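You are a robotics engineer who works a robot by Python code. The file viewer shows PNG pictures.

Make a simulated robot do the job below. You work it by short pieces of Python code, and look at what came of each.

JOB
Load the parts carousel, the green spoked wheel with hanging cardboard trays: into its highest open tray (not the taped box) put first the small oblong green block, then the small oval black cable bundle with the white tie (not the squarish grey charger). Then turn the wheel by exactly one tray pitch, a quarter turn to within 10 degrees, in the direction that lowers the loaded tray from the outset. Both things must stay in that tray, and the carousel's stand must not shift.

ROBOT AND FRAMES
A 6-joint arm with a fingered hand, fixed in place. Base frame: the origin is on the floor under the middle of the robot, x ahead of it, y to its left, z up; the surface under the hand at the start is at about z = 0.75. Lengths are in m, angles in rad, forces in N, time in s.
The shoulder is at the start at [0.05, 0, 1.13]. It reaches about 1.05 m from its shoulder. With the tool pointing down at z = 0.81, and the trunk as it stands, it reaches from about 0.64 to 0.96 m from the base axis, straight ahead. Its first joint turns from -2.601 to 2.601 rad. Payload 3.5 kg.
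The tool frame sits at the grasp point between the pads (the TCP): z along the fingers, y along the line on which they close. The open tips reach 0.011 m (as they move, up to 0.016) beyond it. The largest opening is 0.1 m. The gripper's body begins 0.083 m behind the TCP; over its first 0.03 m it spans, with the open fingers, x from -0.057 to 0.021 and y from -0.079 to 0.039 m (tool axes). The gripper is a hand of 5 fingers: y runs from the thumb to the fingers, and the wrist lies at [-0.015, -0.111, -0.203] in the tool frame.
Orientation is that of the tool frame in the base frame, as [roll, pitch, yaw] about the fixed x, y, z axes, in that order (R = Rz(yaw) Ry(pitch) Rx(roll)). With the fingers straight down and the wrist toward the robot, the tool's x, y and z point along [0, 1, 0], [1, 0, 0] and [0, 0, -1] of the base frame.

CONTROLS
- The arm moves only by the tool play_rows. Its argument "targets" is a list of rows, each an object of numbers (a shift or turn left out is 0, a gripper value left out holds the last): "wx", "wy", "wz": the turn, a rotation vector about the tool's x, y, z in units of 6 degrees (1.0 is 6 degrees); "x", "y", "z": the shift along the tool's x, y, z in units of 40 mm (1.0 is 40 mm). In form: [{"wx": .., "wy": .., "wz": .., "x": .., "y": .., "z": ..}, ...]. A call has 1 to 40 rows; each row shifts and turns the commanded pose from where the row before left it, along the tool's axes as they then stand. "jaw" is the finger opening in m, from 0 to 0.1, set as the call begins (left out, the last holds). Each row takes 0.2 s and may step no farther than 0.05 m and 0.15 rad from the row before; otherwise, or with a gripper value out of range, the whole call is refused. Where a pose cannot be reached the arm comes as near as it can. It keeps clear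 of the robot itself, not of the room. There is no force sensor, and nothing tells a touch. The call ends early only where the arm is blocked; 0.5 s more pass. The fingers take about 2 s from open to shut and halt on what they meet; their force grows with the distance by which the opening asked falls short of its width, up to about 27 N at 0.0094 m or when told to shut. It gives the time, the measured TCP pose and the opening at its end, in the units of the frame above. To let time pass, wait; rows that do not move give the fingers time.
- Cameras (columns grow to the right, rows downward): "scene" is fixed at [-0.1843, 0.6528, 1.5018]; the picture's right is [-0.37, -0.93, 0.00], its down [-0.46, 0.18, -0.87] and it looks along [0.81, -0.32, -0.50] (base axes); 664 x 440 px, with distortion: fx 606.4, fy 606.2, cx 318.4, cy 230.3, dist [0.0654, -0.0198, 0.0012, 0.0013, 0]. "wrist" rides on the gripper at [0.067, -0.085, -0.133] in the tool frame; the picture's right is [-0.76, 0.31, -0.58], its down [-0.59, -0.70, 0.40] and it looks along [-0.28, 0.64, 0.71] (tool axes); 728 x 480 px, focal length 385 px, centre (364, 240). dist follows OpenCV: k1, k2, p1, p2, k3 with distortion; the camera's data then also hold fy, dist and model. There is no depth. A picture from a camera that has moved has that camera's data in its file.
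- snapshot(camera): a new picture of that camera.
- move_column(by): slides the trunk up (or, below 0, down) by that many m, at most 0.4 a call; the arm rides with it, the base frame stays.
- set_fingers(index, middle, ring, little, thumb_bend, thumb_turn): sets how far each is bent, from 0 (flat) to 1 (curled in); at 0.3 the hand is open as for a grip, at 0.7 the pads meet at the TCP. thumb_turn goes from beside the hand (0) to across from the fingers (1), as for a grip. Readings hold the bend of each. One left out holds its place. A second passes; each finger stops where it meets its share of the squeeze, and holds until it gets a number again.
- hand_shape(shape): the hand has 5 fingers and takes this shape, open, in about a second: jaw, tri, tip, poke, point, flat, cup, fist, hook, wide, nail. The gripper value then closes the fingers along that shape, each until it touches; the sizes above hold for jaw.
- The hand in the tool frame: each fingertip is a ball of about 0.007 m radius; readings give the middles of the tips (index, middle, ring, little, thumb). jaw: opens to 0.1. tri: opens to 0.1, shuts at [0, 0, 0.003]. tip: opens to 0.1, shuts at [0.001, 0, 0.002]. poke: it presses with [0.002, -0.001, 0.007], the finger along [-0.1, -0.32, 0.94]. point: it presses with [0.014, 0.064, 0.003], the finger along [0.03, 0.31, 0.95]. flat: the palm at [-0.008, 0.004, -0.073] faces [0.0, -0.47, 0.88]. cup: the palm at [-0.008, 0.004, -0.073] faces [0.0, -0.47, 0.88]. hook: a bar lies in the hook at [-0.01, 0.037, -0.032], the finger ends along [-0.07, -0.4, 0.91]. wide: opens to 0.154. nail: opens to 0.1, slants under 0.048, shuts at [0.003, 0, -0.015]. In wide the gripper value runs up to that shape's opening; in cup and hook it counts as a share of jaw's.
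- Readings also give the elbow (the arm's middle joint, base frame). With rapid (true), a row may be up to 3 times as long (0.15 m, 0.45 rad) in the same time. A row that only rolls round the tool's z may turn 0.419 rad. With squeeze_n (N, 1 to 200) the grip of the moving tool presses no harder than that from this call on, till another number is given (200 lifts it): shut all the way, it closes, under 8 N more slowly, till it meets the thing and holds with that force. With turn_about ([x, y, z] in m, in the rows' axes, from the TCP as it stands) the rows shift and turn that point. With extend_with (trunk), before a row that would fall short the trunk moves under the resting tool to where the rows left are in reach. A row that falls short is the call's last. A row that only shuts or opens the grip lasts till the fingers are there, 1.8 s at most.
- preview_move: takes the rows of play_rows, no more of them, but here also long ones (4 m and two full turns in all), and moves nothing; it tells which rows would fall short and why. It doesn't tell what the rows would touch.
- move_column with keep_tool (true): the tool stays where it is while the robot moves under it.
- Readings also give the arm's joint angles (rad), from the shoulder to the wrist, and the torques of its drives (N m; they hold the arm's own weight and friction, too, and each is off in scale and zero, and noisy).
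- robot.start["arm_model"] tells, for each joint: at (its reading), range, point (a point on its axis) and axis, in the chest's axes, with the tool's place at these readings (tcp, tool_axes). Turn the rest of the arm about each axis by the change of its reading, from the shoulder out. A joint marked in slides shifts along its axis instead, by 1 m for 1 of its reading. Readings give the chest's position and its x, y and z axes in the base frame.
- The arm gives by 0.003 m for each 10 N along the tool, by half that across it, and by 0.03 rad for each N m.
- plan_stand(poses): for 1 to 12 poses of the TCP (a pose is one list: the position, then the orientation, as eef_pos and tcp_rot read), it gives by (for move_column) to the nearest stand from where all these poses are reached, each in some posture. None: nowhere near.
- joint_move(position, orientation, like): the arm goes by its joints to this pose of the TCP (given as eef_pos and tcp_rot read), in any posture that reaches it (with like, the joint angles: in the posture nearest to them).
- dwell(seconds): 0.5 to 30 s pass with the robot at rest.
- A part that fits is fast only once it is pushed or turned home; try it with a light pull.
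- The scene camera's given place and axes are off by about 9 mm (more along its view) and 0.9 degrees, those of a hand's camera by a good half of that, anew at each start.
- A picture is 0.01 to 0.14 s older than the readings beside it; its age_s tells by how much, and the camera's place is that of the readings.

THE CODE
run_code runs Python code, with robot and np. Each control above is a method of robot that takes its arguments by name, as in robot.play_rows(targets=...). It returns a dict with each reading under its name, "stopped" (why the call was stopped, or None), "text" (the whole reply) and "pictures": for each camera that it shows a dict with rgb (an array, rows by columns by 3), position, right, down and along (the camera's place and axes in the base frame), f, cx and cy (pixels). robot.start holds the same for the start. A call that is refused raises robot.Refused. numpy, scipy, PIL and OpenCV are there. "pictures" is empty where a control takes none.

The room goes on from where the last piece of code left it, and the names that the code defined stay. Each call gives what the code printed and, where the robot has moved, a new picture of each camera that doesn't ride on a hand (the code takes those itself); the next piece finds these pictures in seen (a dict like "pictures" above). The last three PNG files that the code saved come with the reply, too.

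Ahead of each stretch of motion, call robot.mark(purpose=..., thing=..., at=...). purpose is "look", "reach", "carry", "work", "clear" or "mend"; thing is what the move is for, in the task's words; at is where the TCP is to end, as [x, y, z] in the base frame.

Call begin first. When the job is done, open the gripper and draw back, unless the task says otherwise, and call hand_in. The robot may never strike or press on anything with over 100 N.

Request:
begin()

```text
The code runs in /workdir/runs/start0.
time_s: 0.0
eef_pos: [0.566, 0.2491, 1.1981]
tcp_rot: [3.141, 0.002, 1.574]
opening: 0.0998
shape: jaw
bend: [0.3, 0.3, 0.3, 0.3, 0.3, 0.98]
fingertips: [[0.0058, 0.0552, 0.0], [-0.0117, 0.0575, 0.0038], [-0.0282, 0.0564, -0.0001], [-0.0441, 0.0522, -0.0209], [-0.0004, -0.0579, 0.0028]]
joint angles: [-0.518, 2.096, 0.0, 0.061, -0.304, -1.518, 0.443]
joint torques: [1.93, 14.18, -0.49, 12.86, -0.2, 0.71, 0.09]
elbow: [0.3787, 0.1899, 1.3481]
trunk travel left (down, up): [-0.625, 0.085]
chest position: [-0.0, 0.0011, 1.1295]
chest axes: [[1.0, 0.0004, 0.0009], [-0.0004, 1.0, -0.0012], [-0.0009, 0.0012, 1.0]]
at 0 s; pictures: scene
```

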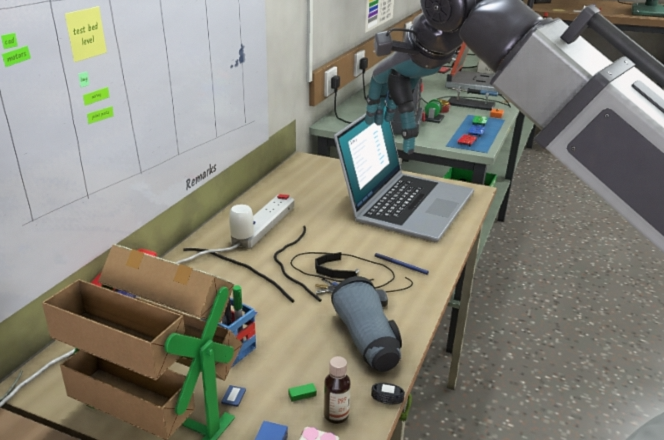

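```python
import numpy as np, cv2
from PIL import Image
print(robot.start.keys())
print({k:v for k,v in robot.start.items() if k not in('pictures',)})
s=robot.snapshot(camera='scene'); w=robot.snapshot(camera='wrist')
S=s['pictures']['scene']; W=w['pictures']['wrist']
print({k:v for k,v in S.items() if k!='rgb'}); print({k:v for k,v in W.items() if k!='rgb'})
Image.fromarray(S['rgb']).crop((0,200,440,440)).resize((1760,960),Image.LANCZOS).save('s0.png')
Image.fromarray(W['rgb']).resize((1456,960),Image.LANCZOS).save('w0.png')
```

```text
dict_keys(['stopped', 'text', 'time_s', 'eef_pos', 'tcp_rot', 'opening', 'shape', 'bend', 'fingertips', 'joint angles', 'joint torques', 'elbow', 'trunk travel left (down, up)', 'chest position', 'chest axes', 'pictures', 'arm_model'])
{'stopped': None, 'text': 'time_s: 0.0\neef_pos: [0.566, 0.2491, 1.1981]\ntcp_rot: [3.141, 0.002, 1.574]\nopening: 0.0998\nshape: jaw\nbend: [0.3, 0.3, 0.3, 0.3, 0.3, 0.98]\nfingertips: [[0.0058, 0.0552, 0.0], [-0.0117, 0.0575, 0.0038], [-0.0282, 0.0564, -0.0001], [-0.0441, 0.0522, -0.0209], [-0.0004, -0.0579, 0.0028]]\njoint angles: [-0.518, 2.096, 0.0, 0.061, -0.304, -1.518, 0.443]\njoint torques: [1.93, 14.18, -0.49, 12.86, -0.2, 0.71, 0.09]\nelbow: [0.3787, 0.1899, 1.3481]\ntrunk travel left (down, up): [-0.625, 0.085]\nchest position: [-0.0, 0.0011, 1.1295]\nchest axes: [[1.0, 0.0004, 0.0009], [-0.0004, 1.0, -0.0012], [-0.0009, 0.0012, 1.0]]', 'time_s': 0.0, 'eef_pos': [0.566, 0.2491, 1.1981], 'tcp_rot': [3.141, 0.002, 1.574], 'opening': 0.0998, 'shape': 'jaw', 'bend': [0.3, 0.3, 0.3, 0.3, 0.3, 0.98], 'fingertips': [[0.0058, 0.0552, 0.0], [-0.0117, 0.0575, 0.0038], [-0.0282, 0.0564, -0.0001], [-0.0441, 0.0522, -0.0209], [-0.0004, -0.0579, 0.0028]], 'joint angles': [-0.518, 2.096, 0.0, 0.061, -0.304,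 -1.518, 0.443], 'joint torques': [1.93, 14.18, -0.49, 12.86, -0.2, 0.71, 0.09], 'elbow': [0.3787, 0.1899, 1.3481], 'trunk travel left (down, up)': [-0.625, 0.085], 'chest position': [-0.0, 0.0011, 1.1295], 'chest axes': [[1.0, 0.0004, 0.0009], [-0.0004, 1.0, -0.0012], [-0.0009, 0.0012, 1.0]], 'arm_model': {'at': [-0.51871, 2.09579, 0.0, 0.06056, -0.30299, -1.51879, 0.44366], 'range': [[-2.56563, 2.56563], [0.66323, 2.40855], [0.0, 0.0], [0.0, 0.33161], [-2.86234, 2.86234], [-2.00713, 2.00713], [-3.00197, 3.00197]], 'point': [[0.0509, -0.0012, -0.1297], [0.051, -0.0013, 0.0003], [0.3217, 0.1529, 0.1806], [0.3823, 0.1874, 0.221], [0.3823, 0.1874, 0.221], [0.4575, 0.2302, 0.2711], [0.4965, 0.2303, 0.2191]], 'axis': [[-0.0009, 0.0012, -1.0], [0.4958, -0.8684, -0.0015], [0.0, 0.0, 0.0], [0.7519, 0.4284, 0.501], [0.7519, 0.4284, 0.501], [0.3435, -0.9033, 0.2568], [0.601, 0.0013, -0.7992]], 'slides': [False, False, False, True, False, False, False], 'tcp': [0.5685, 0.2455, 0.068], 'tool_axes': [[-0.0005, 1.0, 0.0013], [1.0, 0.0005, -0.001], [-0.001, 0.0013, -1.0]]}}
{'position': array([-0.1843,  0.6528,  1.5018]), 'right': array([-0.3706, -0.9288,  0.    ]), 'down': array([-0.4616,  0.1842, -0.8677]), 'along': array([ 0.806 , -0.3215, -0.497 ]), 'f': 606.4, 'cx': 318.4, 'cy': 230.3, 'fy': 606.2, 'dist': array([ 0.0654, -0.0198,  0.0012,  0.0013,  0.    ]), 'model': 'radial', 'age_s': 0.061}
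{'position': array([0.4793, 0.3148, 1.3305]), 'right': array([ 0.3072, -0.7556,  0.5787]), 'down': array([-0.7027, -0.5901, -0.3976]), 'along': array([ 0.6419, -0.2845, -0.7121]), 'f': 384.8, 'cx': 364.0, 'cy': 240.0, 'age_s': 0.029}
at 0 s; pictures: s0.png, w0.png
```

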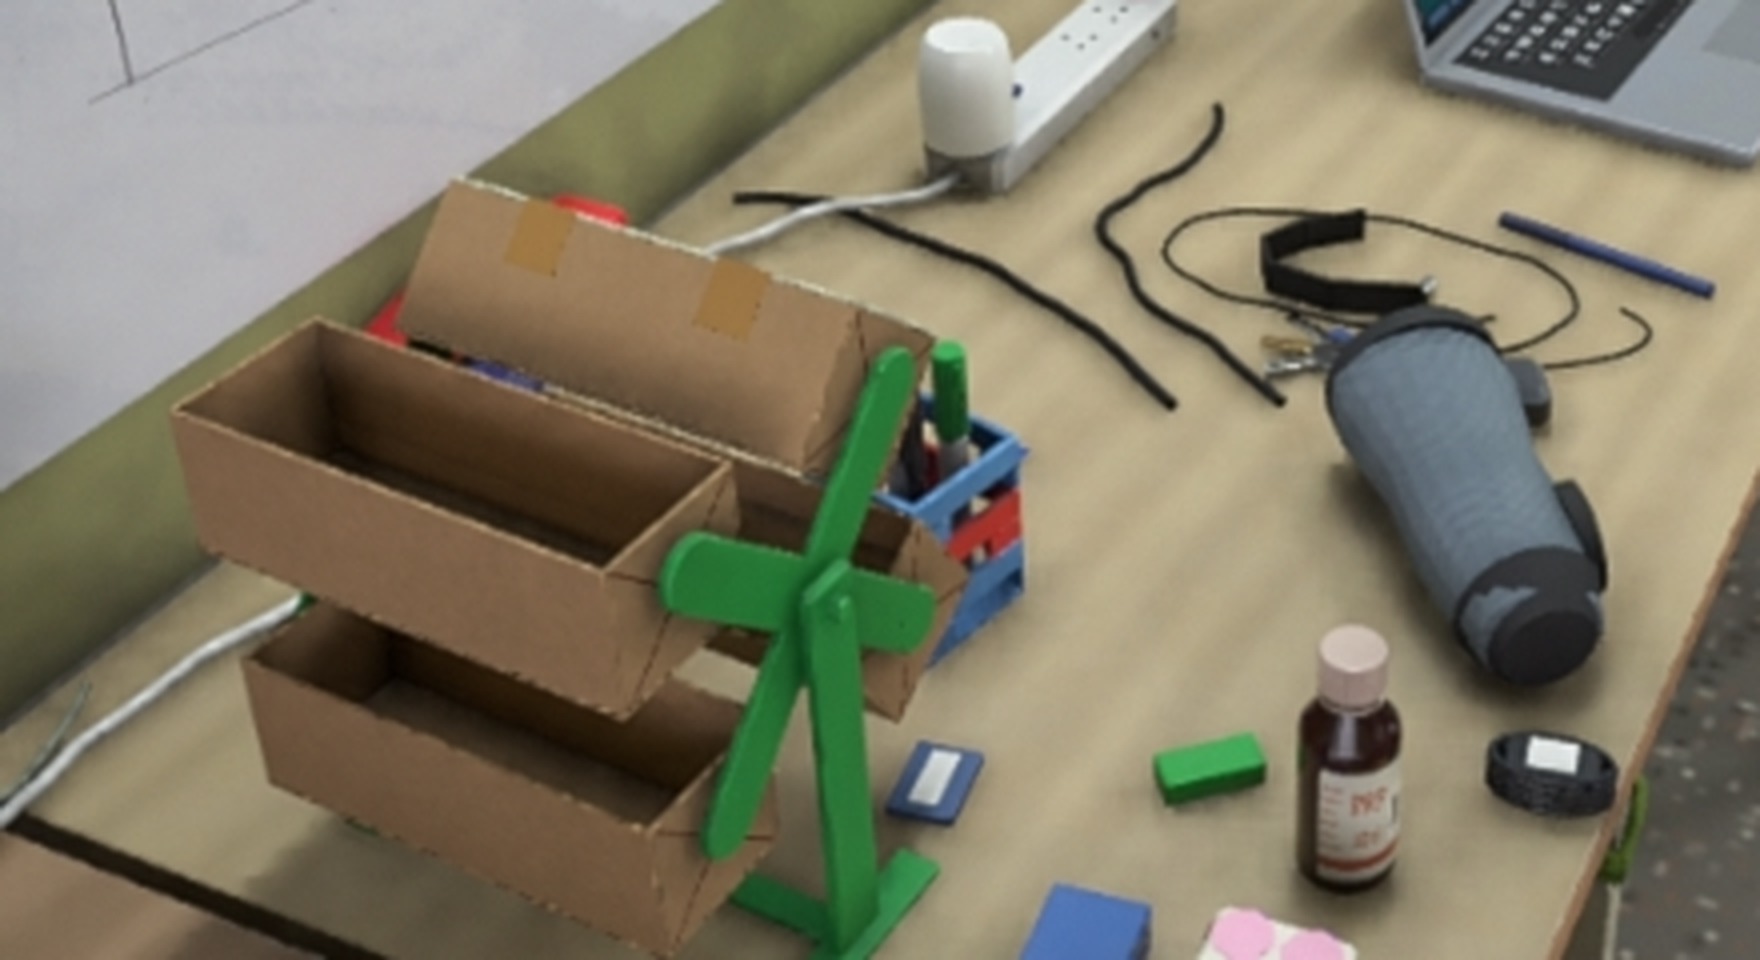

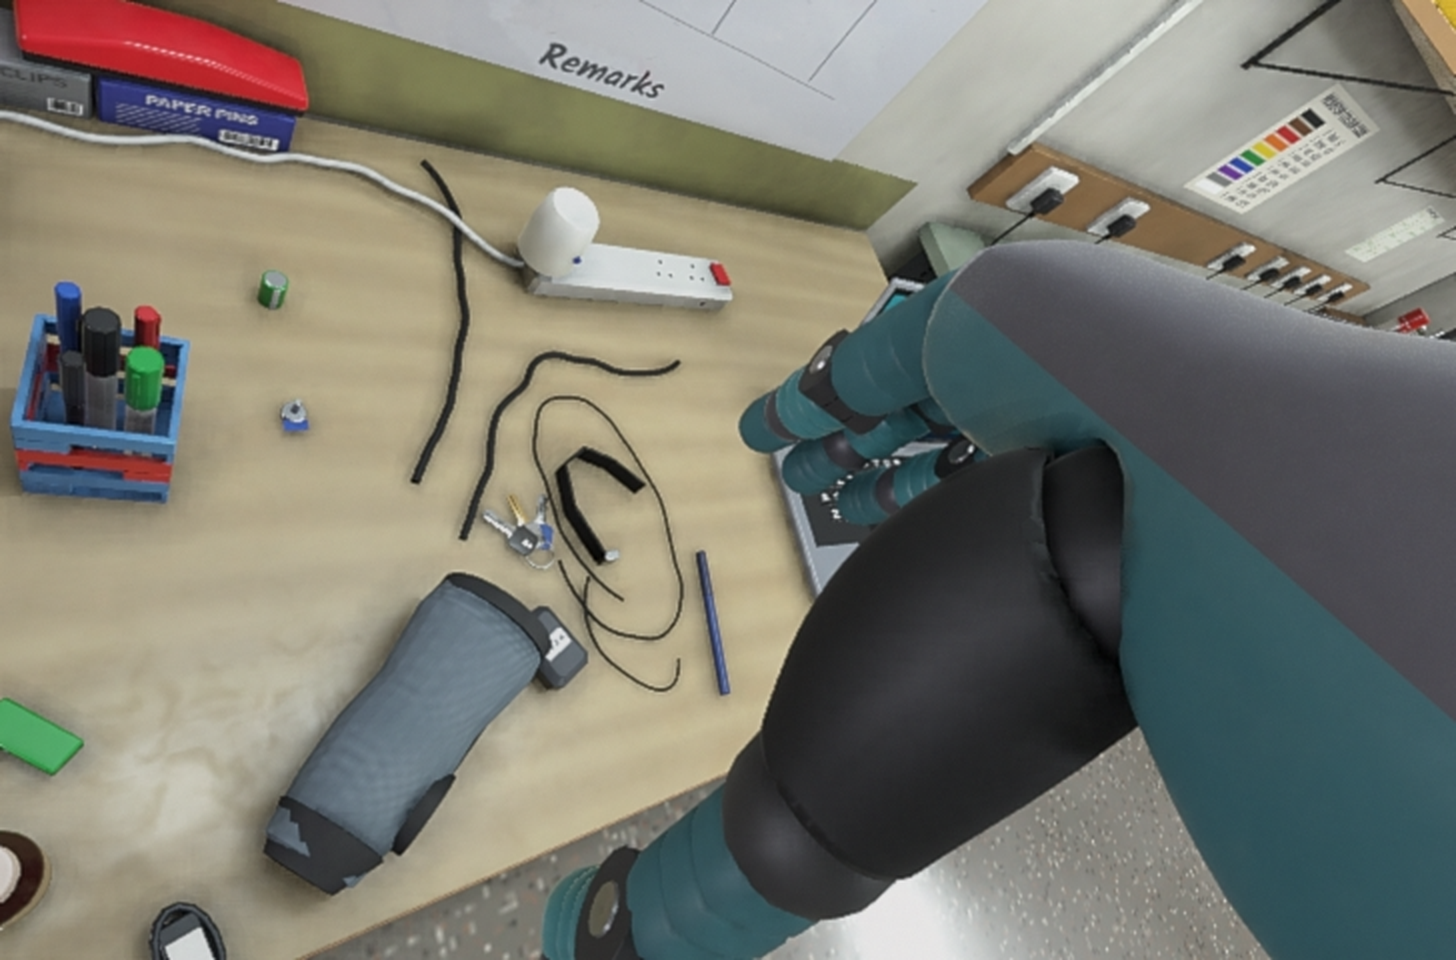

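```python
from scipy.spatial.transform import Rotation as Rot
np.set_printoptions(precision=4,suppress=True)
def ray(C,u,v):
    if 'dist' in C and C['dist'] is not None:
        K=np.array([[C['f'],0,C['cx']],[0,C.get('fy',C['f']),C['cy']],[0,0,1]])
        p=cv2.undistortPoints(np.array([[[u,v]]],float),K,np.array(C['dist'],float))[0,0]
    else: p=[(u-C['cx'])/C['f'],(v-C['cy'])/C['f']]
    d=C['right']*p[0]+C['down']*p[1]+C['along']
    return np.array(C['position']),d/np.linalg.norm(d)
def onz(C,u,v,z):
    o,d=ray(C,u,v); return o+d*(z-o[2])/d[2]
def proj(C,P):
    P=np.atleast_2d(P)-C['position']
    X=np.stack([P@C['right'],P@C['down'],P@C['along']],1)
    K=np.array([[C['f'],0,C['cx']],[0,C.get('fy',C['f']),C['cy']],[0,0,1]])
    D=np.array(C['dist'],float) if 'dist' in C else np.zeros(5)
    return cv2.projectPoints(X,np.zeros(3),np.zeros(3),K,D)[0][:,0]
def tri(obs):
    A=np.zeros((3,3));b=np.zeros(3);rs=[]
    for C,u,v in obs:
        o,d=ray(C,u,v);M=np.eye(3)-np.outer(d,d);A+=M;b+=M@o;rs.append((o,M))
    P=np.linalg.solve(A,b)
    return P,[round(float(np.linalg.norm(M@(P-o))),4) for o,M in rs]
def crop(C,box,k,name,grid=10):
    from PIL import ImageDraw
    im=Image.fromarray(C['rgb']).crop(box).resize(((box[2]-box[0])*k,(box[3]-box[1])*k),Image.BICUBIC)
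    d=ImageDraw.Draw(im)
    if grid:
        for x in range((box[0]//grid+1)*grid,box[2],grid):
            X=(x-box[0]+.5)*k; d.line([(X,0),(X,8)],fill=(255,255,0)); d.text((X+2,8),str(x),fill=(255,255,0))
        for y in range((box[1]//grid+1)*grid,box[3],grid):
            Y=(y-box[1]+.5)*k; d.line([(0,Y),(8,Y)],fill=(255,255,0)); d.text((10,Y-5),str(y),fill=(255,255,0))
    im.save(name); return im
s4=lambda x,y:(x/4-.5,y/4+200-.5)
w2=lambda x,y:(x/2-.5,y/2-.5)
pairs={'pen a':(s4(1503,218),w2(701,552)),'pen b':(s4(1712,292),w2(725,693)),'cable1 end':(s4(1174,405),w2(416,482)),'cable2 end':(s4(1283,402),w2(464,538)),'cable2 far':(s4(1218,105),w2(678,363)),'cable1 far':(s4(736,198),w2(425,162)),'green marker':(s4(948,348),w2(146,360)),'block corner':(s4(1253,735),w2(83,741))}
for k,(a,b) in pairs.items(): print(k,*tri([(S,*a),(W,*b)]))
for k,p,z in [('block',s4(1208,760),.765),('bundle',s4(1552,755),.775),('bottle',s4(1348,860),.75),('stand',s4(850,935),.755)]: print(k,onz(S,*p,z))
crop(S,(30,230,270,440),6,'a.png');crop(S,(250,340,430,440),8,'b.png')
```

```text
pen a [0.9268 0.0647 0.7197] [0.0034, 0.0034]
pen b [ 0.8109 -0.015   0.7181] [0.0007, 0.0007]
cable1 end [0.7962 0.3243 0.7422] [0.0051, 0.0051]
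cable2 end [0.7814 0.2682 0.7382] [0.0045, 0.0045]
cable2 far [1.1038 0.1857 0.7343] [0.0067, 0.0067]
cable1 far [1.0697 0.4999 0.7577] [0.0074, 0.0074]
green marker [0.6869 0.4651 0.8878] [0.0052, 0.0052]
block corner [0.5411 0.3771 0.7561] [0.0029, 0.0029]
block [0.524  0.4008 0.765 ]
bundle [0.4648 0.2712 0.775 ]
bottle [0.4654 0.3622 0.75  ]
stand [0.4985 0.5588 0.755 ]
at 0 s; pictures: a.png, b.png
```

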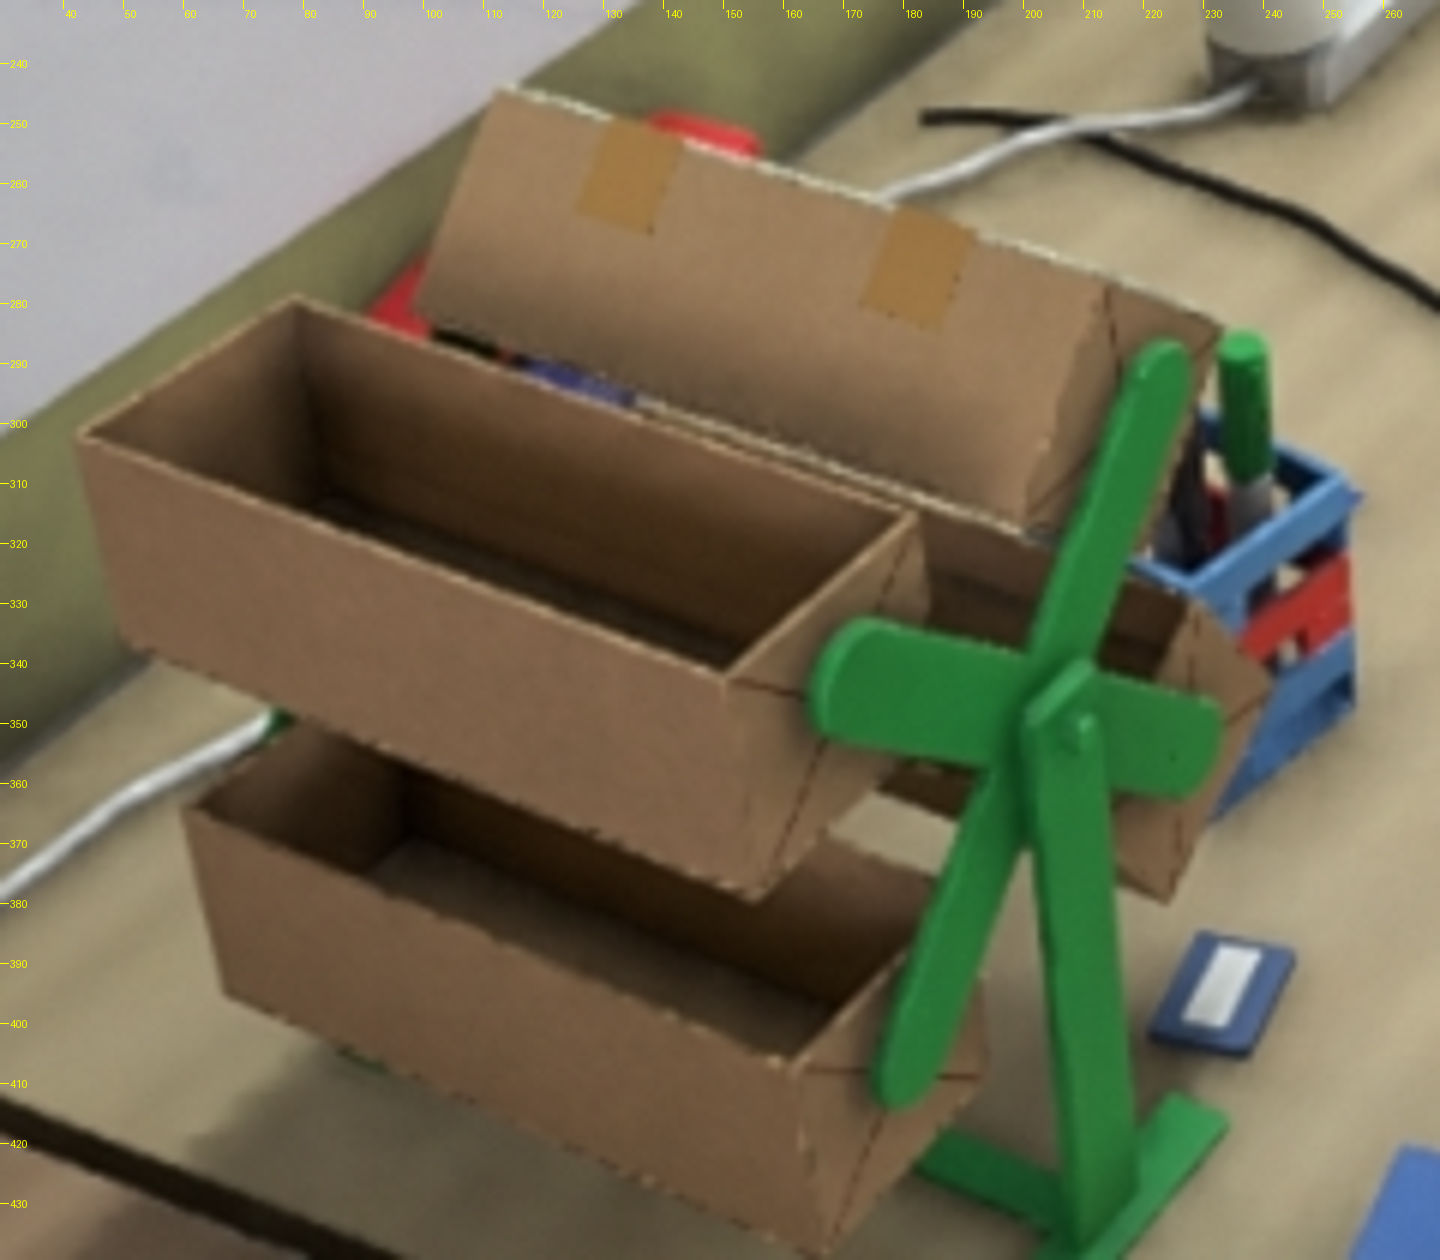

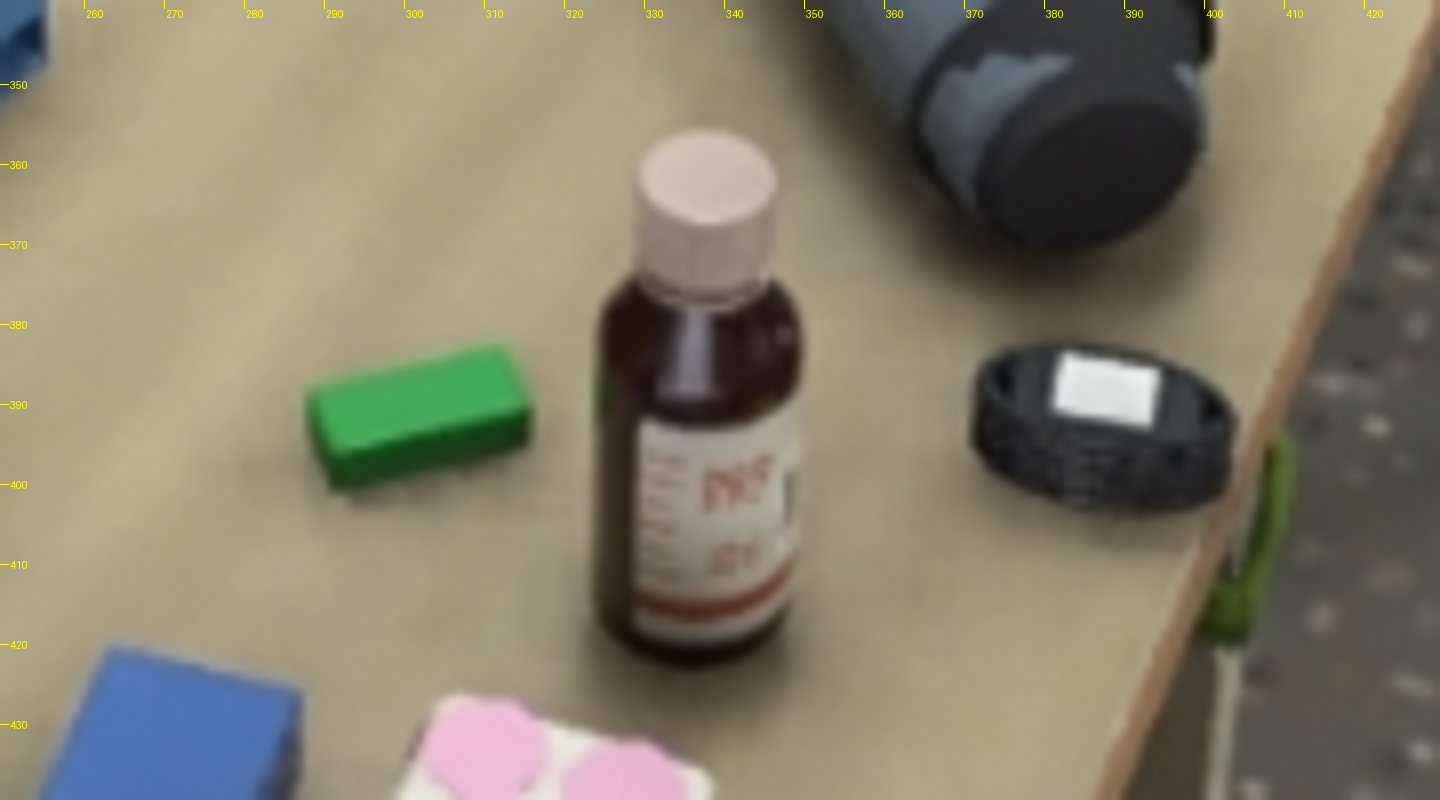

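```python
foot=onz(S,213.5,430,.755);print('foot',foot)
print('base bar', onz(S,230,415,.755),onz(S,205,440,.755),onz(S,185,420,.755),onz(S,92,406,.75))
for z in np.arange(.85,1.0,.02): print(round(z,2),onz(S,209,351,z))
for z in (.95,.97,.99):
    c=[onz(S,*p,z) for p in [(43,302),(78,279),(182,315),(150,342.5)]]
    print(z,np.array(c),[np.linalg.norm(c[i]-c[(i+1)%4]) for i in range(4)])
print('table edge',onz(S,428,342,.75),onz(S,388,438,.75),onz(S,495,190,.75))
print('block',[onz(S,*p,.762) for p in [(288,388),(312.5,382.5),(316,390),(291,396)]])
print('bottle top',[onz(S,338,361.5,z) for z in (.83,.84,.85,.86)],onz(S,336,413,.75))
print(robot.plan_stand(poses=[[.524,.40,.76,np.pi,0,np.pi/2],[.465,.27,.76,np.pi,0,np.pi/2],[.55,.70,1.0,np.pi,0,2.4]])['text'])
```

```text
foot [0.5039 0.5552 0.755 ]
base bar [0.524  0.5237 0.755 ] [0.4897 0.5717 0.755 ] [0.5409 0.5926 0.755 ] [0.6338 0.7272 0.75  ]
0.85 [0.5769 0.5377 0.85  ]
0.87 [0.5535 0.5412 0.87  ]
0.89 [0.5302 0.5448 0.89  ]
0.91 [0.5068 0.5483 0.91  ]
0.93 [0.4834 0.5518 0.93  ]
0.95 [0.4601 0.5554 0.95  ]
0.97 [0.4367 0.5589 0.97  ]
0.99 [0.4134 0.5624 0.99  ]
0.95 [[0.6631 0.7607 0.95  ]
 [0.7079 0.7095 0.95  ]
 [0.5526 0.5744 0.95  ]
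 [0.5079 0.6265 0.95  ]] [np.float64(0.06801217691178521), np.float64(0.20585224462600768), np.float64(0.0686223401242854), np.float64(0.2051127774404023)]
0.97 [[0.6323 0.7568 0.97  ]
 [0.6756 0.7075 0.97  ]
 [0.5259 0.5772 0.97  ]
 [0.4828 0.6274 0.97  ]] [np.float64(0.06554707445032132), np.float64(0.19839112666203493), np.float64(0.06613512228723264), np.float64(0.1976784614766327)]
0.99 [[0.6016 0.7529 0.99  ]
 [0.6432 0.7054 0.99  ]
 [0.4992 0.5801 0.99  ]
 [0.4578 0.6284 0.99  ]] [np.float64(0.06308197198885766), np.float64(0.19093000869806226), np.float64(0.06364790445017991), np.float64(0.19024414551286314)]
table edge [0.5661 0.1317 0.75  ] [0.3925 0.3066 0.75  ] [ 1.063  -0.3775  0.75  ]
block [array([0.5386, 0.4196, 0.762 ]), array([0.5353, 0.3767, 0.762 ]), array([0.5168, 0.3776, 0.762 ]), array([0.5196, 0.421 , 0.762 ])]
bottle top [array([0.4978, 0.3467, 0.83  ]), array([0.4877, 0.3513, 0.84  ]), array([0.4775, 0.3559, 0.85  ]), array([0.4674, 0.3604, 0.86  ])] [0.4686 0.3617 0.75  ]
by: None
at 0 s; pictures: scene
```

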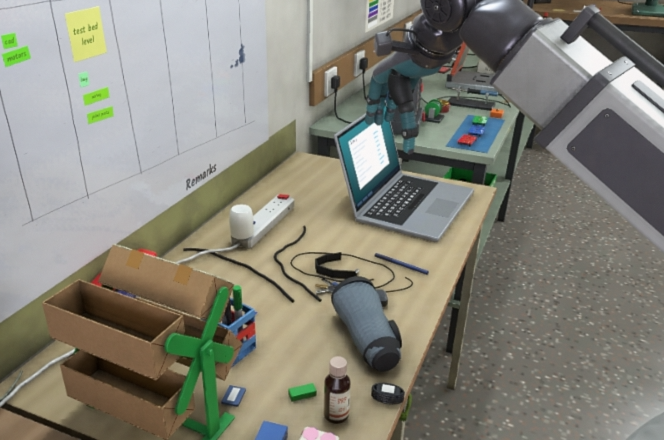

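```python
from scipy.optimize import least_squares
AM=robot.start['arm_model']
q0=np.array(AM['at']);PT=np.array(AM['point']);AX=np.array(AM['axis']);RG=np.array(AM['range'])
def fk(q,chest=np.array([0,0.0011,1.1295]),full=False):
    R=np.eye(3);t=np.zeros(3);pts=[]
    for i in range(7):
        d=q[i]-q0[i]
        pts.append(R@PT[i]+t+chest)
        if i==2: continue
        a=AX[i]/np.linalg.norm(AX[i])
        if AM['slides'][i]: t=t+R@(a*d)
        else:
            Ri=Rot.from_rotvec(a*d).as_matrix(); t=t+R@(PT[i]-Ri@PT[i]); R=R@Ri
    p=R@np.array(AM['tcp'])+t+chest; Rt=R@np.array(AM['tool_axes']).T
    return (p,Rt,np.array(pts)) if full else (p,Rt)
idx=[0,1,3,4,5,6]
def ik(p,R,qi=None,cz=1.1295):
    qi=q0.copy() if qi is None else np.array(qi,float)
    ch=np.array([0,.0011,cz])
    def f(x):
        q=np.zeros(7);q[idx]=x;pp,RR=fk(q,ch)
        return np.r_[pp-p,0.2*Rot.from_matrix(RR@R.T).as_rotvec()]
    r=least_squares(f,np.clip(qi[idx],RG[idx,0]+1e-4,RG[idx,1]-1e-4),bounds=(RG[idx,0],RG[idx,1]))
    q=np.zeros(7);q[idx]=r.x
    return q,np.linalg.norm(r.fun)
def Rdown(az):  # tool y points to azimuth az (deg), z down
    a=np.radians(az);y=np.array([np.cos(a),np.sin(a),0]);z=np.array([0,0,-1.]);return np.stack([np.cross(y,z),y,z],1)
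for nm,p in [('block',[.527,.398,.758]),('bundle',[.465,.27,.76]),('tray',[.58,.645,.95])]:
    for az in range(-180,180,30):
        q,e=ik(np.array(p),Rdown(az)); print(nm,az,q.round(2),round(e,4))
# wheel plane
az=np.radians(41);A=np.array([np.cos(az),np.sin(az),0]);U=np.array([-np.sin(az),np.cos(az),0]);Z=np.array([0,0,1.])
def onplane(C,u,v,P0,n):
    o,d=ray(C,u,v);return o+d*((P0-o)@n)/(d@n)
H=onplane(S,203,350,foot+A*.012,A);print(H)
for p in [(224,287),(165,343),(178,413),(233,357)]:
    P=onplane(S,*p,foot+A*.012,A);d=P-H;print(P,np.linalg.norm(d),np.degrees(np.arctan2(d[2],-d@U)))
crop(S,(340,0,560,180),6,'a.png')
```

```text
block -180 [-0.61  1.34  0.    0.26  0.37 -1.87 -2.51] 0.0
block -150 [-0.67  1.34  0.    0.27  0.06 -1.99  3.  ] 0.0581
block -120 [-0.77  1.34  0.    0.26 -0.18 -1.96  2.85] 0.0
block -90 [-0.83  1.33  0.    0.23 -0.43 -1.82  2.41] 0.0
block -60 [-0.87  1.31  0.    0.18 -0.6  -1.57  2.  ] 0.0
block -30 [-0.87  1.29  0.    0.12 -0.68 -1.24  1.61] 0.0
block 0 [-0.81  1.26  0.    0.08 -0.6  -0.88  1.11] 0.0
block 30 [-0.7   1.25  0.    0.06 -0.19 -0.62  0.3 ] 0.0
block 60 [-0.6   1.26  0.    0.07  0.41 -0.71 -0.69] 0.0
block 90 [-0.53  1.28  0.    0.11  0.65 -1.03 -1.32] 0.0
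block 120 [-0.52  1.31  0.    0.17  0.66 -1.37 -1.74] 0.0
block 150 [-0.55  1.33  0.    0.22  0.56 -1.66 -2.11] 0.0
bundle -180 [-0.5   1.3   0.    0.14  0.3  -1.87 -2.64] 0.0
bundle -150 [-0.56  1.3   0.    0.15  0.02 -1.95  3.  ] 0.038
bundle -120 [-0.69  1.3   0.    0.13 -0.23 -1.9   2.77] 0.0
bundle -90 [-0.76  1.28  0.    0.1  -0.46 -1.74  2.36] 0.0
bundle -60 [-0.8   1.25  0.    0.05 -0.62 -1.48  1.99] 0.0
bundle -30 [-0.79  1.21  0.    0.   -0.7  -1.16  1.59] 0.0062
bundle 0 [-0.72  1.21  0.    0.   -0.57 -0.92  1.02] 0.0378
bundle 30 [-0.55  1.22  0.    0.   -0.01 -0.74  0.02] 0.0487
bundle 60 [-0.41  1.21  0.    0.    0.55 -0.85 -0.95] 0.0295
bundle 90 [-0.35  1.22  0.    0.01  0.69 -1.08 -1.51] 0.0
bundle 120 [-0.36  1.26  0.    0.06  0.64 -1.42 -1.89] 0.0
bundle 150 [-0.41  1.28  0.    0.11  0.51 -1.69 -2.25] 0.0
tray -180 [-0.79  1.61  0.    0.33  0.49 -1.78 -2.26] 0.0726
tray -150 [-0.84  1.62  0.    0.33  0.1  -1.93  3.  ] 0.1313
tray -120 [-0.92  1.62  0.    0.33 -0.11 -1.93  2.96] 0.089
tray -90 [-0.98  1.61  0.    0.33 -0.4  -1.87  2.44] 0.0691
tray -60 [-1.01  1.6   0.    0.33 -0.59 -1.75  1.97] 0.0363
tray -30 [-1.02  1.6   0.    0.33 -0.65 -1.58  1.53] 0.0
tray 0 [-0.99  1.6   0.    0.28 -0.56 -1.26  1.07] 0.0
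tray 30 [-0.92  1.6   0.    0.25 -0.28 -1.01  0.47] 0.0
tray 60 [-0.84  1.6   0.    0.25  0.15 -0.97 -0.25] 0.0
tray 90 [-0.78  1.6   0.    0.28  0.49 -1.16 -0.89] 0.0
tray 120 [-0.75  1.6   0.    0.33  0.63 -1.45 -1.37] 0.0035
tray 150 [-0.76  1.6   0.    0.33  0.62 -1.62 -1.81] 0.0412
[0.5202 0.5548 0.9033]
[0.5613 0.5074 0.9766] 0.09650974552770715 49.466123614701395
[0.4727 0.6094 0.9713] 0.0993203055282794 136.75097431542463
[0.4755 0.6062 0.8397] 0.09320290095141436 -136.96722292123775
[0.5657 0.5024 0.8349] 0.09746765967774022 -44.54932328902136
at 0 s; pictures: a.png
```

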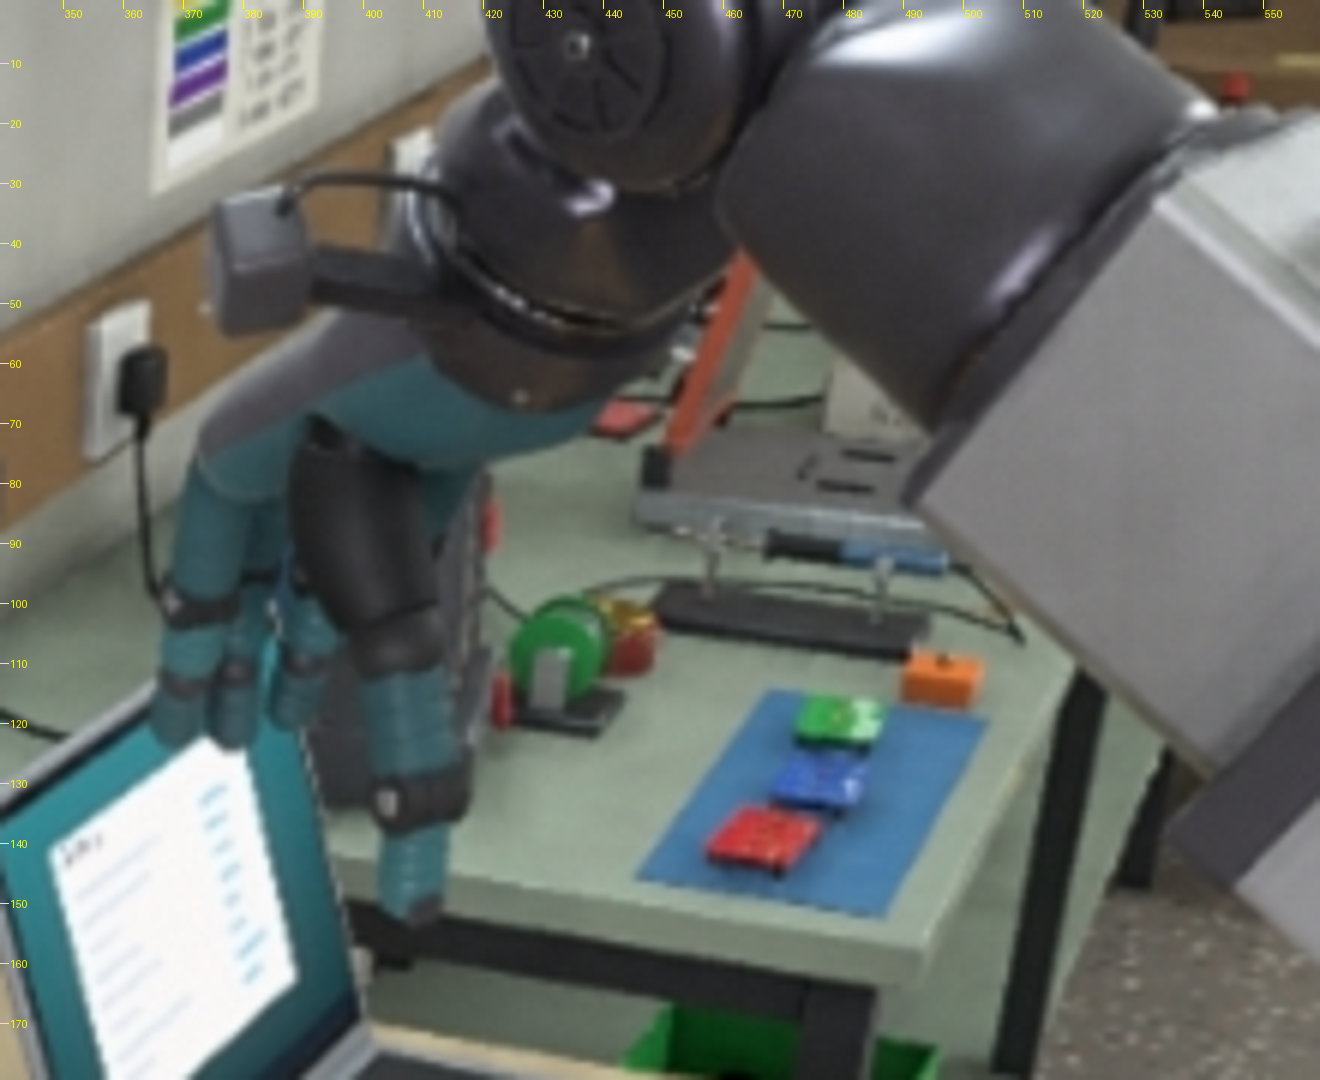

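```python
from scipy.spatial.transform import Slerp
def pose(r): return np.array(r['eef_pos'],float),Rot.from_euler('xyz',r['tcp_rot']).as_matrix()
CMD=list(pose(robot.start)); LAST=robot.start
def rows_from(poses,start=None):
    p,R=start or CMD; rows=[]
    for p2,R2 in poses:
        d=R.T@(p2-p)/.04; w=Rot.from_matrix(R.T@R2).as_rotvec()/np.radians(6)
        rows.append(dict(x=float(d[0]),y=float(d[1]),z=float(d[2]),wx=float(w[0]),wy=float(w[1]),wz=float(w[2])));p,R=p2,R2
    return rows
def path(wps,v=.035,w=.12,blend=.35,start=None,ease=True):
    """smooth path through waypoints with rounded corners; v,w per row"""
    P=[(start or CMD)[0]]+[np.array(a,float) for a,b in wps];Rs=[(start or CMD)[1]]+[b for a,b in wps]
    L=[max(np.linalg.norm(P[i+1]-P[i])/v,Rot.from_matrix(Rs[i].T@Rs[i+1]).magnitude()/w,1e-3) for i in range(len(wps))]
    T=np.r_[0,np.cumsum(L)];sl=Slerp(T,Rot.from_matrix(np.array(Rs)));P=np.array(P)
    lin=lambda t:np.array([np.interp(t,T,P[:,k]) for k in range(3)])
    def at(t):
        for i in range(1,len(T)-1):
            b=blend*min(L[i-1],L[i])
            if abs(t-T[i])<b:
                s=(t-T[i]+b)/(2*b);return (1-s)**2*lin(T[i]-b)+2*s*(1-s)*P[i]+s*s*lin(T[i]+b)
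        return lin(t)
    n=int(np.ceil(T[-1]))+(2 if ease else 0);wt=np.ones(n)
    if ease and n>=4: wt[0]=.45;wt[-1]=.3;wt[-2]=.7;wt[1]=.85
    ts=np.clip(np.cumsum(wt)/wt.sum()*T[-1],0,T[-1])
    return [(at(t),sl(t).as_matrix()) for t in ts]
def play(poses,**k):
    global CMD,LAST
    r=robot.play_rows(targets=rows_from(poses),**k);LAST=r
    CMD=[poses[-1][0],poses[-1][1]];p,R=pose(r)
    print('t',r['time_s'],'stopped',r['stopped'],'pos',p,'err',(p-CMD[0]).round(4),Rot.from_matrix(R@CMD[1].T).as_rotvec().round(3),'open',r['opening'],'q',r['joint angles'],'chest',r['chest position'])
    return r
def prev(poses): print(robot.preview_move(targets=rows_from(poses))['text'])
VW=[dict(W,tp=pose(w))]
def wsnap(name=None):
    r=robot.snapshot(camera='wrist');C=dict(r['pictures']['wrist'],tp=pose(r),tips=r['fingertips']);VW.append(C)
    if name: Image.fromarray(C['rgb']).resize((1456,960),Image.BICUBIC).save(name)
    return C
robot.mark(purpose='reach',thing='green block',at=[.527,.398,.76])
r=robot.hand_shape(shape='tip');print(r['text'])
ps=path([([.535,.32,1.08],Rdown(45))]);prev(ps)
r=play(ps,jaw=.07);print(r['fingertips'],r['bend'])
W1=wsnap('w1.png')
```

```text
Traceback (most recent call last):
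  File "code5", line 34, in <module>
    VW=[dict(W,tp=pose(w))]
                  ~~~~^^^
  File "code5", line 3, in pose
    def pose(r): return np.array(r['eef_pos'],float),Rot.from_euler('xyz',r['tcp_rot']).as_matrix()
                                 ~^^^^^^^^^^^
KeyError: 'eef_pos'
at 0 s; pictures: none, as the robot has not moved
```

```python
VW=[dict(W,tp=pose(robot.start))]
def wsnap(name=None):
    r=robot.snapshot(camera='wrist');C=dict(r['pictures']['wrist'],tp=pose(LAST),tips=LAST['fingertips']);VW.append(C)
    if name: Image.fromarray(C['rgb']).resize((1456,960),Image.BICUBIC).save(name)
    return C
ps=path([([.535,.32,1.08],Rdown(45))]);prev(ps)
robot.mark(purpose='reach',thing='green block',at=[.527,.398,.76])
r=robot.hand_shape(shape='tip');print(r['text'])
r=play(ps,jaw=.07);print(r['fingertips'],r['bend'])
W1=wsnap('w1.png')
```

```text
every row is in reach
fingertips at the last pose, as now bent (base frame): [[0.571, 0.361, 1.08], [0.585, 0.351, 1.076], [0.597, 0.339, 1.08], [0.604, 0.325, 1.101], [0.495, 0.277, 1.077]]
time_s: 0.9
eef_pos: [0.5664, 0.2486, 1.198]
tcp_rot: [3.139, 0.002, 1.572]
opening: 0.1001
shape: tip
bend: [0.3, 0.89, 0.9, 0.91, 0.29, 0.98]
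fingertips: [[0.0008, 0.0552, 0.0], [-0.0091, -0.0097, -0.0302], [-0.0237, -0.0152, -0.0351], [-0.0348, -0.0135, -0.0414], [-0.0004, -0.0579, 0.0028]]
joint angles: [-0.518, 2.096, 0.0, 0.061, -0.304, -1.518, 0.443]
joint torques: [1.83, 14.08, -0.9, 12.95, -0.2, 0.68, 0.05]
elbow: [0.3787, 0.1899, 1.3481]
trunk travel left (down, up): [-0.625, 0.085]
chest position: [-0.0001, 0.0011, 1.1295]
chest axes: [[1.0, 0.0, 0.0009], [0.0, 1.0, -0.0012], [-0.0009, 0.0012, 1.0]]
t 3.8 stopped None pos [0.5374 0.319  1.08  ] err [ 0.0024 -0.001   0.    ] [ 0.003 -0.003 -0.007] open 0.071 q [-0.497, 1.88, 0.0, 0.019, 0.178, -1.255, -0.283] chest [-0.0, 0.0012, 1.1295]
[[-0.0004, 0.0415, 0.0036], [-0.0092, -0.0119, -0.0319], [-0.0244, -0.0156, -0.0413], [-0.033, -0.0151, -0.0493], [-0.0002, -0.0425, 0.0025]] [0.42, 0.91, 0.94, 0.96, 0.41, 1.0]
at 4 s; pictures: scene, w1.png
```

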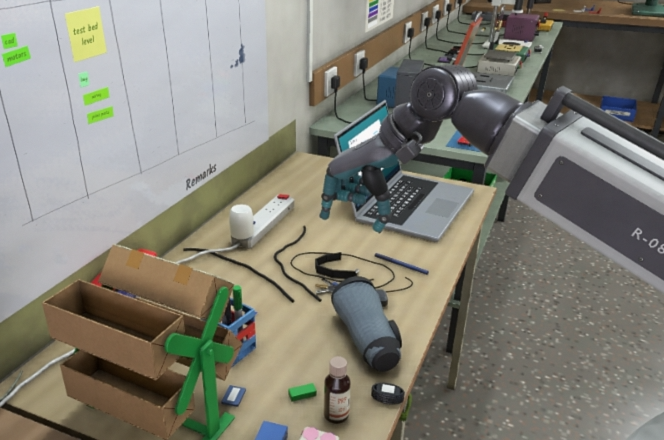

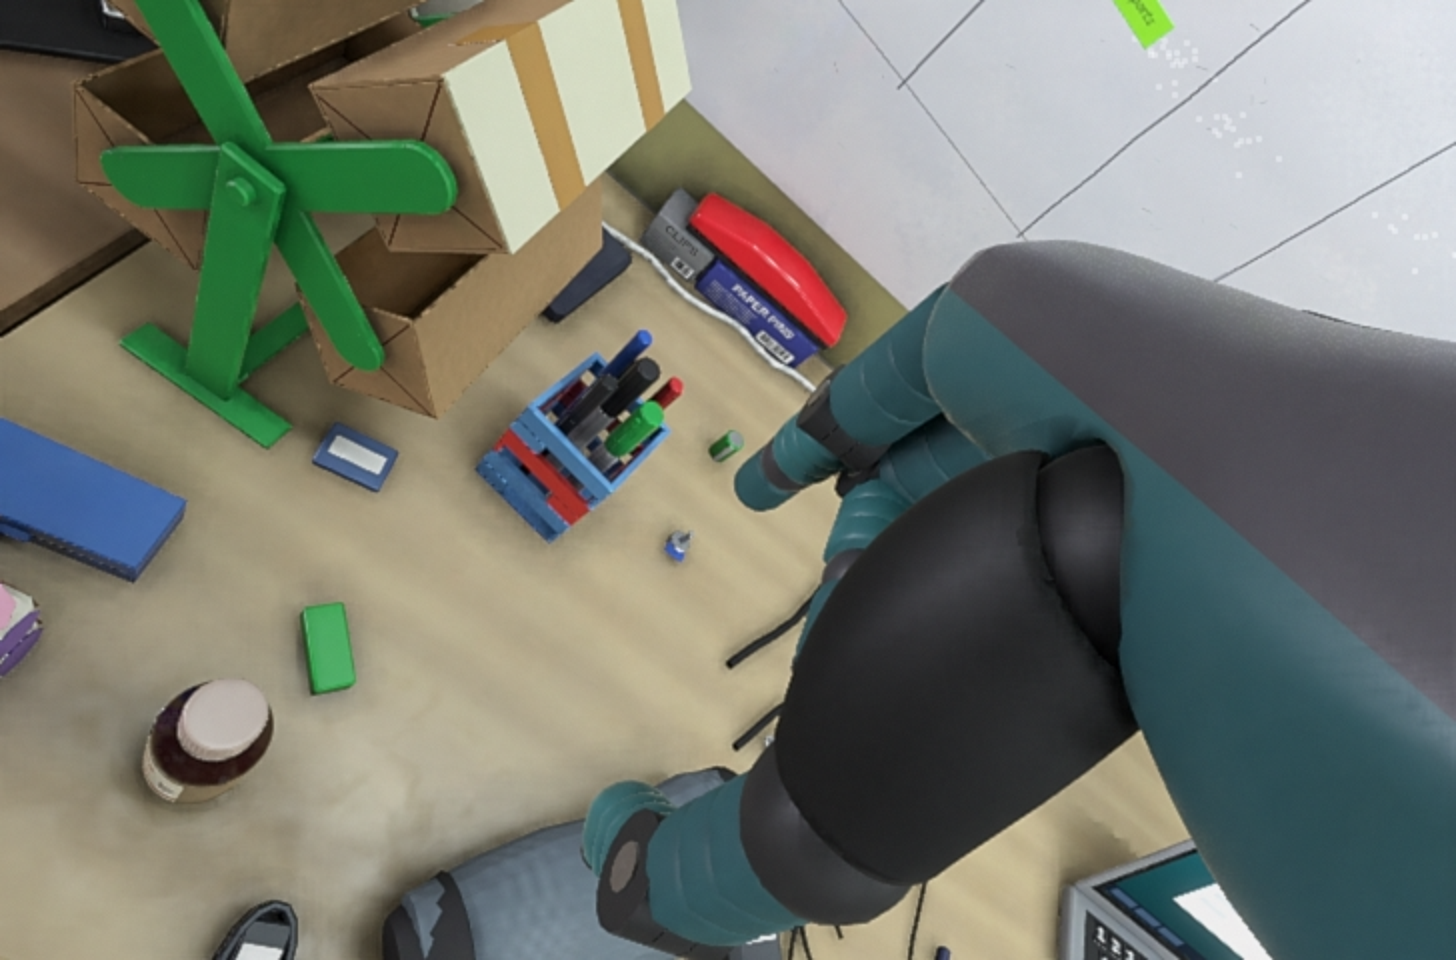

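```python
S1=seen['scene']
ps=path([([.527,.385,.96],Rdown(88))]);prev(ps)
r=play(ps)
W2=wsnap('w2.png')
```

```text
every row is in reach
fingertips at the last pose, as now bent (base frame): [[0.53, 0.426, 0.957], [0.537, 0.371, 0.992], [0.552, 0.367, 1.001], [0.561, 0.366, 1.009], [0.527, 0.341, 0.958]]
t 6.1 stopped None pos [0.5282 0.3827 0.9611] err [ 0.0012 -0.0023  0.0011] [-0.002 -0.002 -0.007] open 0.071 q [-0.504, 1.63, 0.0, 0.08, 0.564, -1.302, -1.086] chest [0.0001, 0.0013, 1.1295]
at 6 s; pictures: scene, w2.png
```

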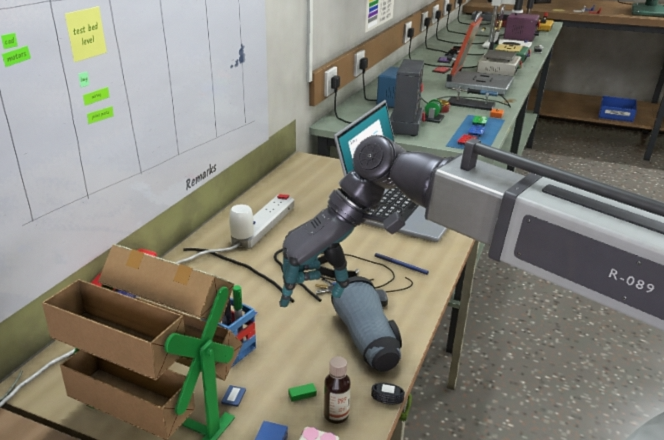

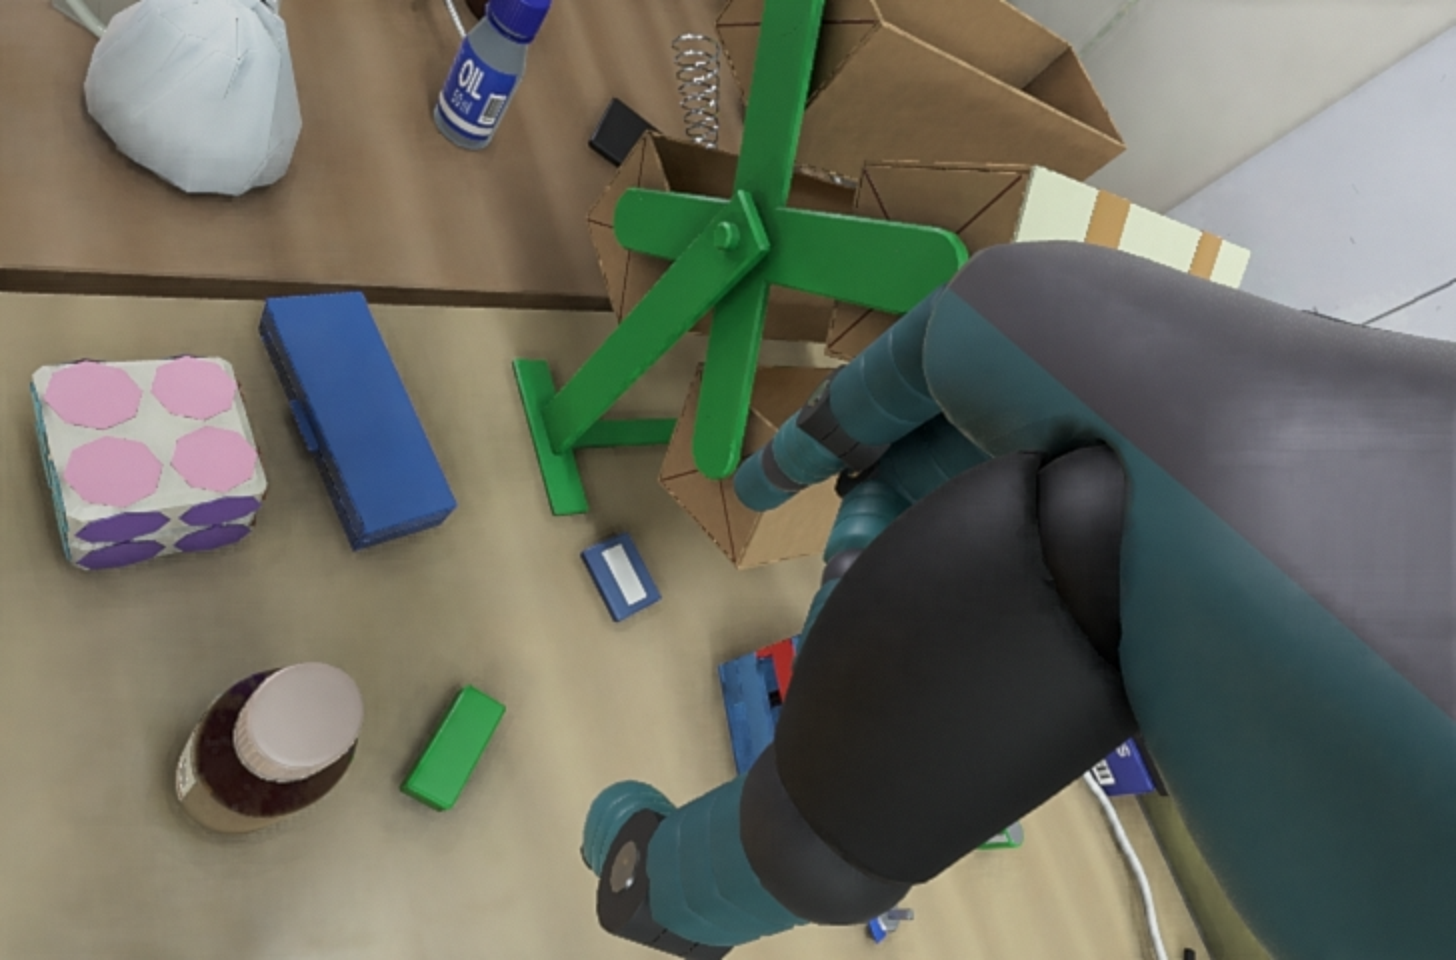

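```python
S2=seen['scene']
crop(W1,(30,0,280,250),6,'a.png');crop(W2,(240,50,490,320),5,'b.png');crop(W2,(70,310,270,430),7,'c.png')
```

```text
at 6 s; pictures: a.png, b.png, c.png
```

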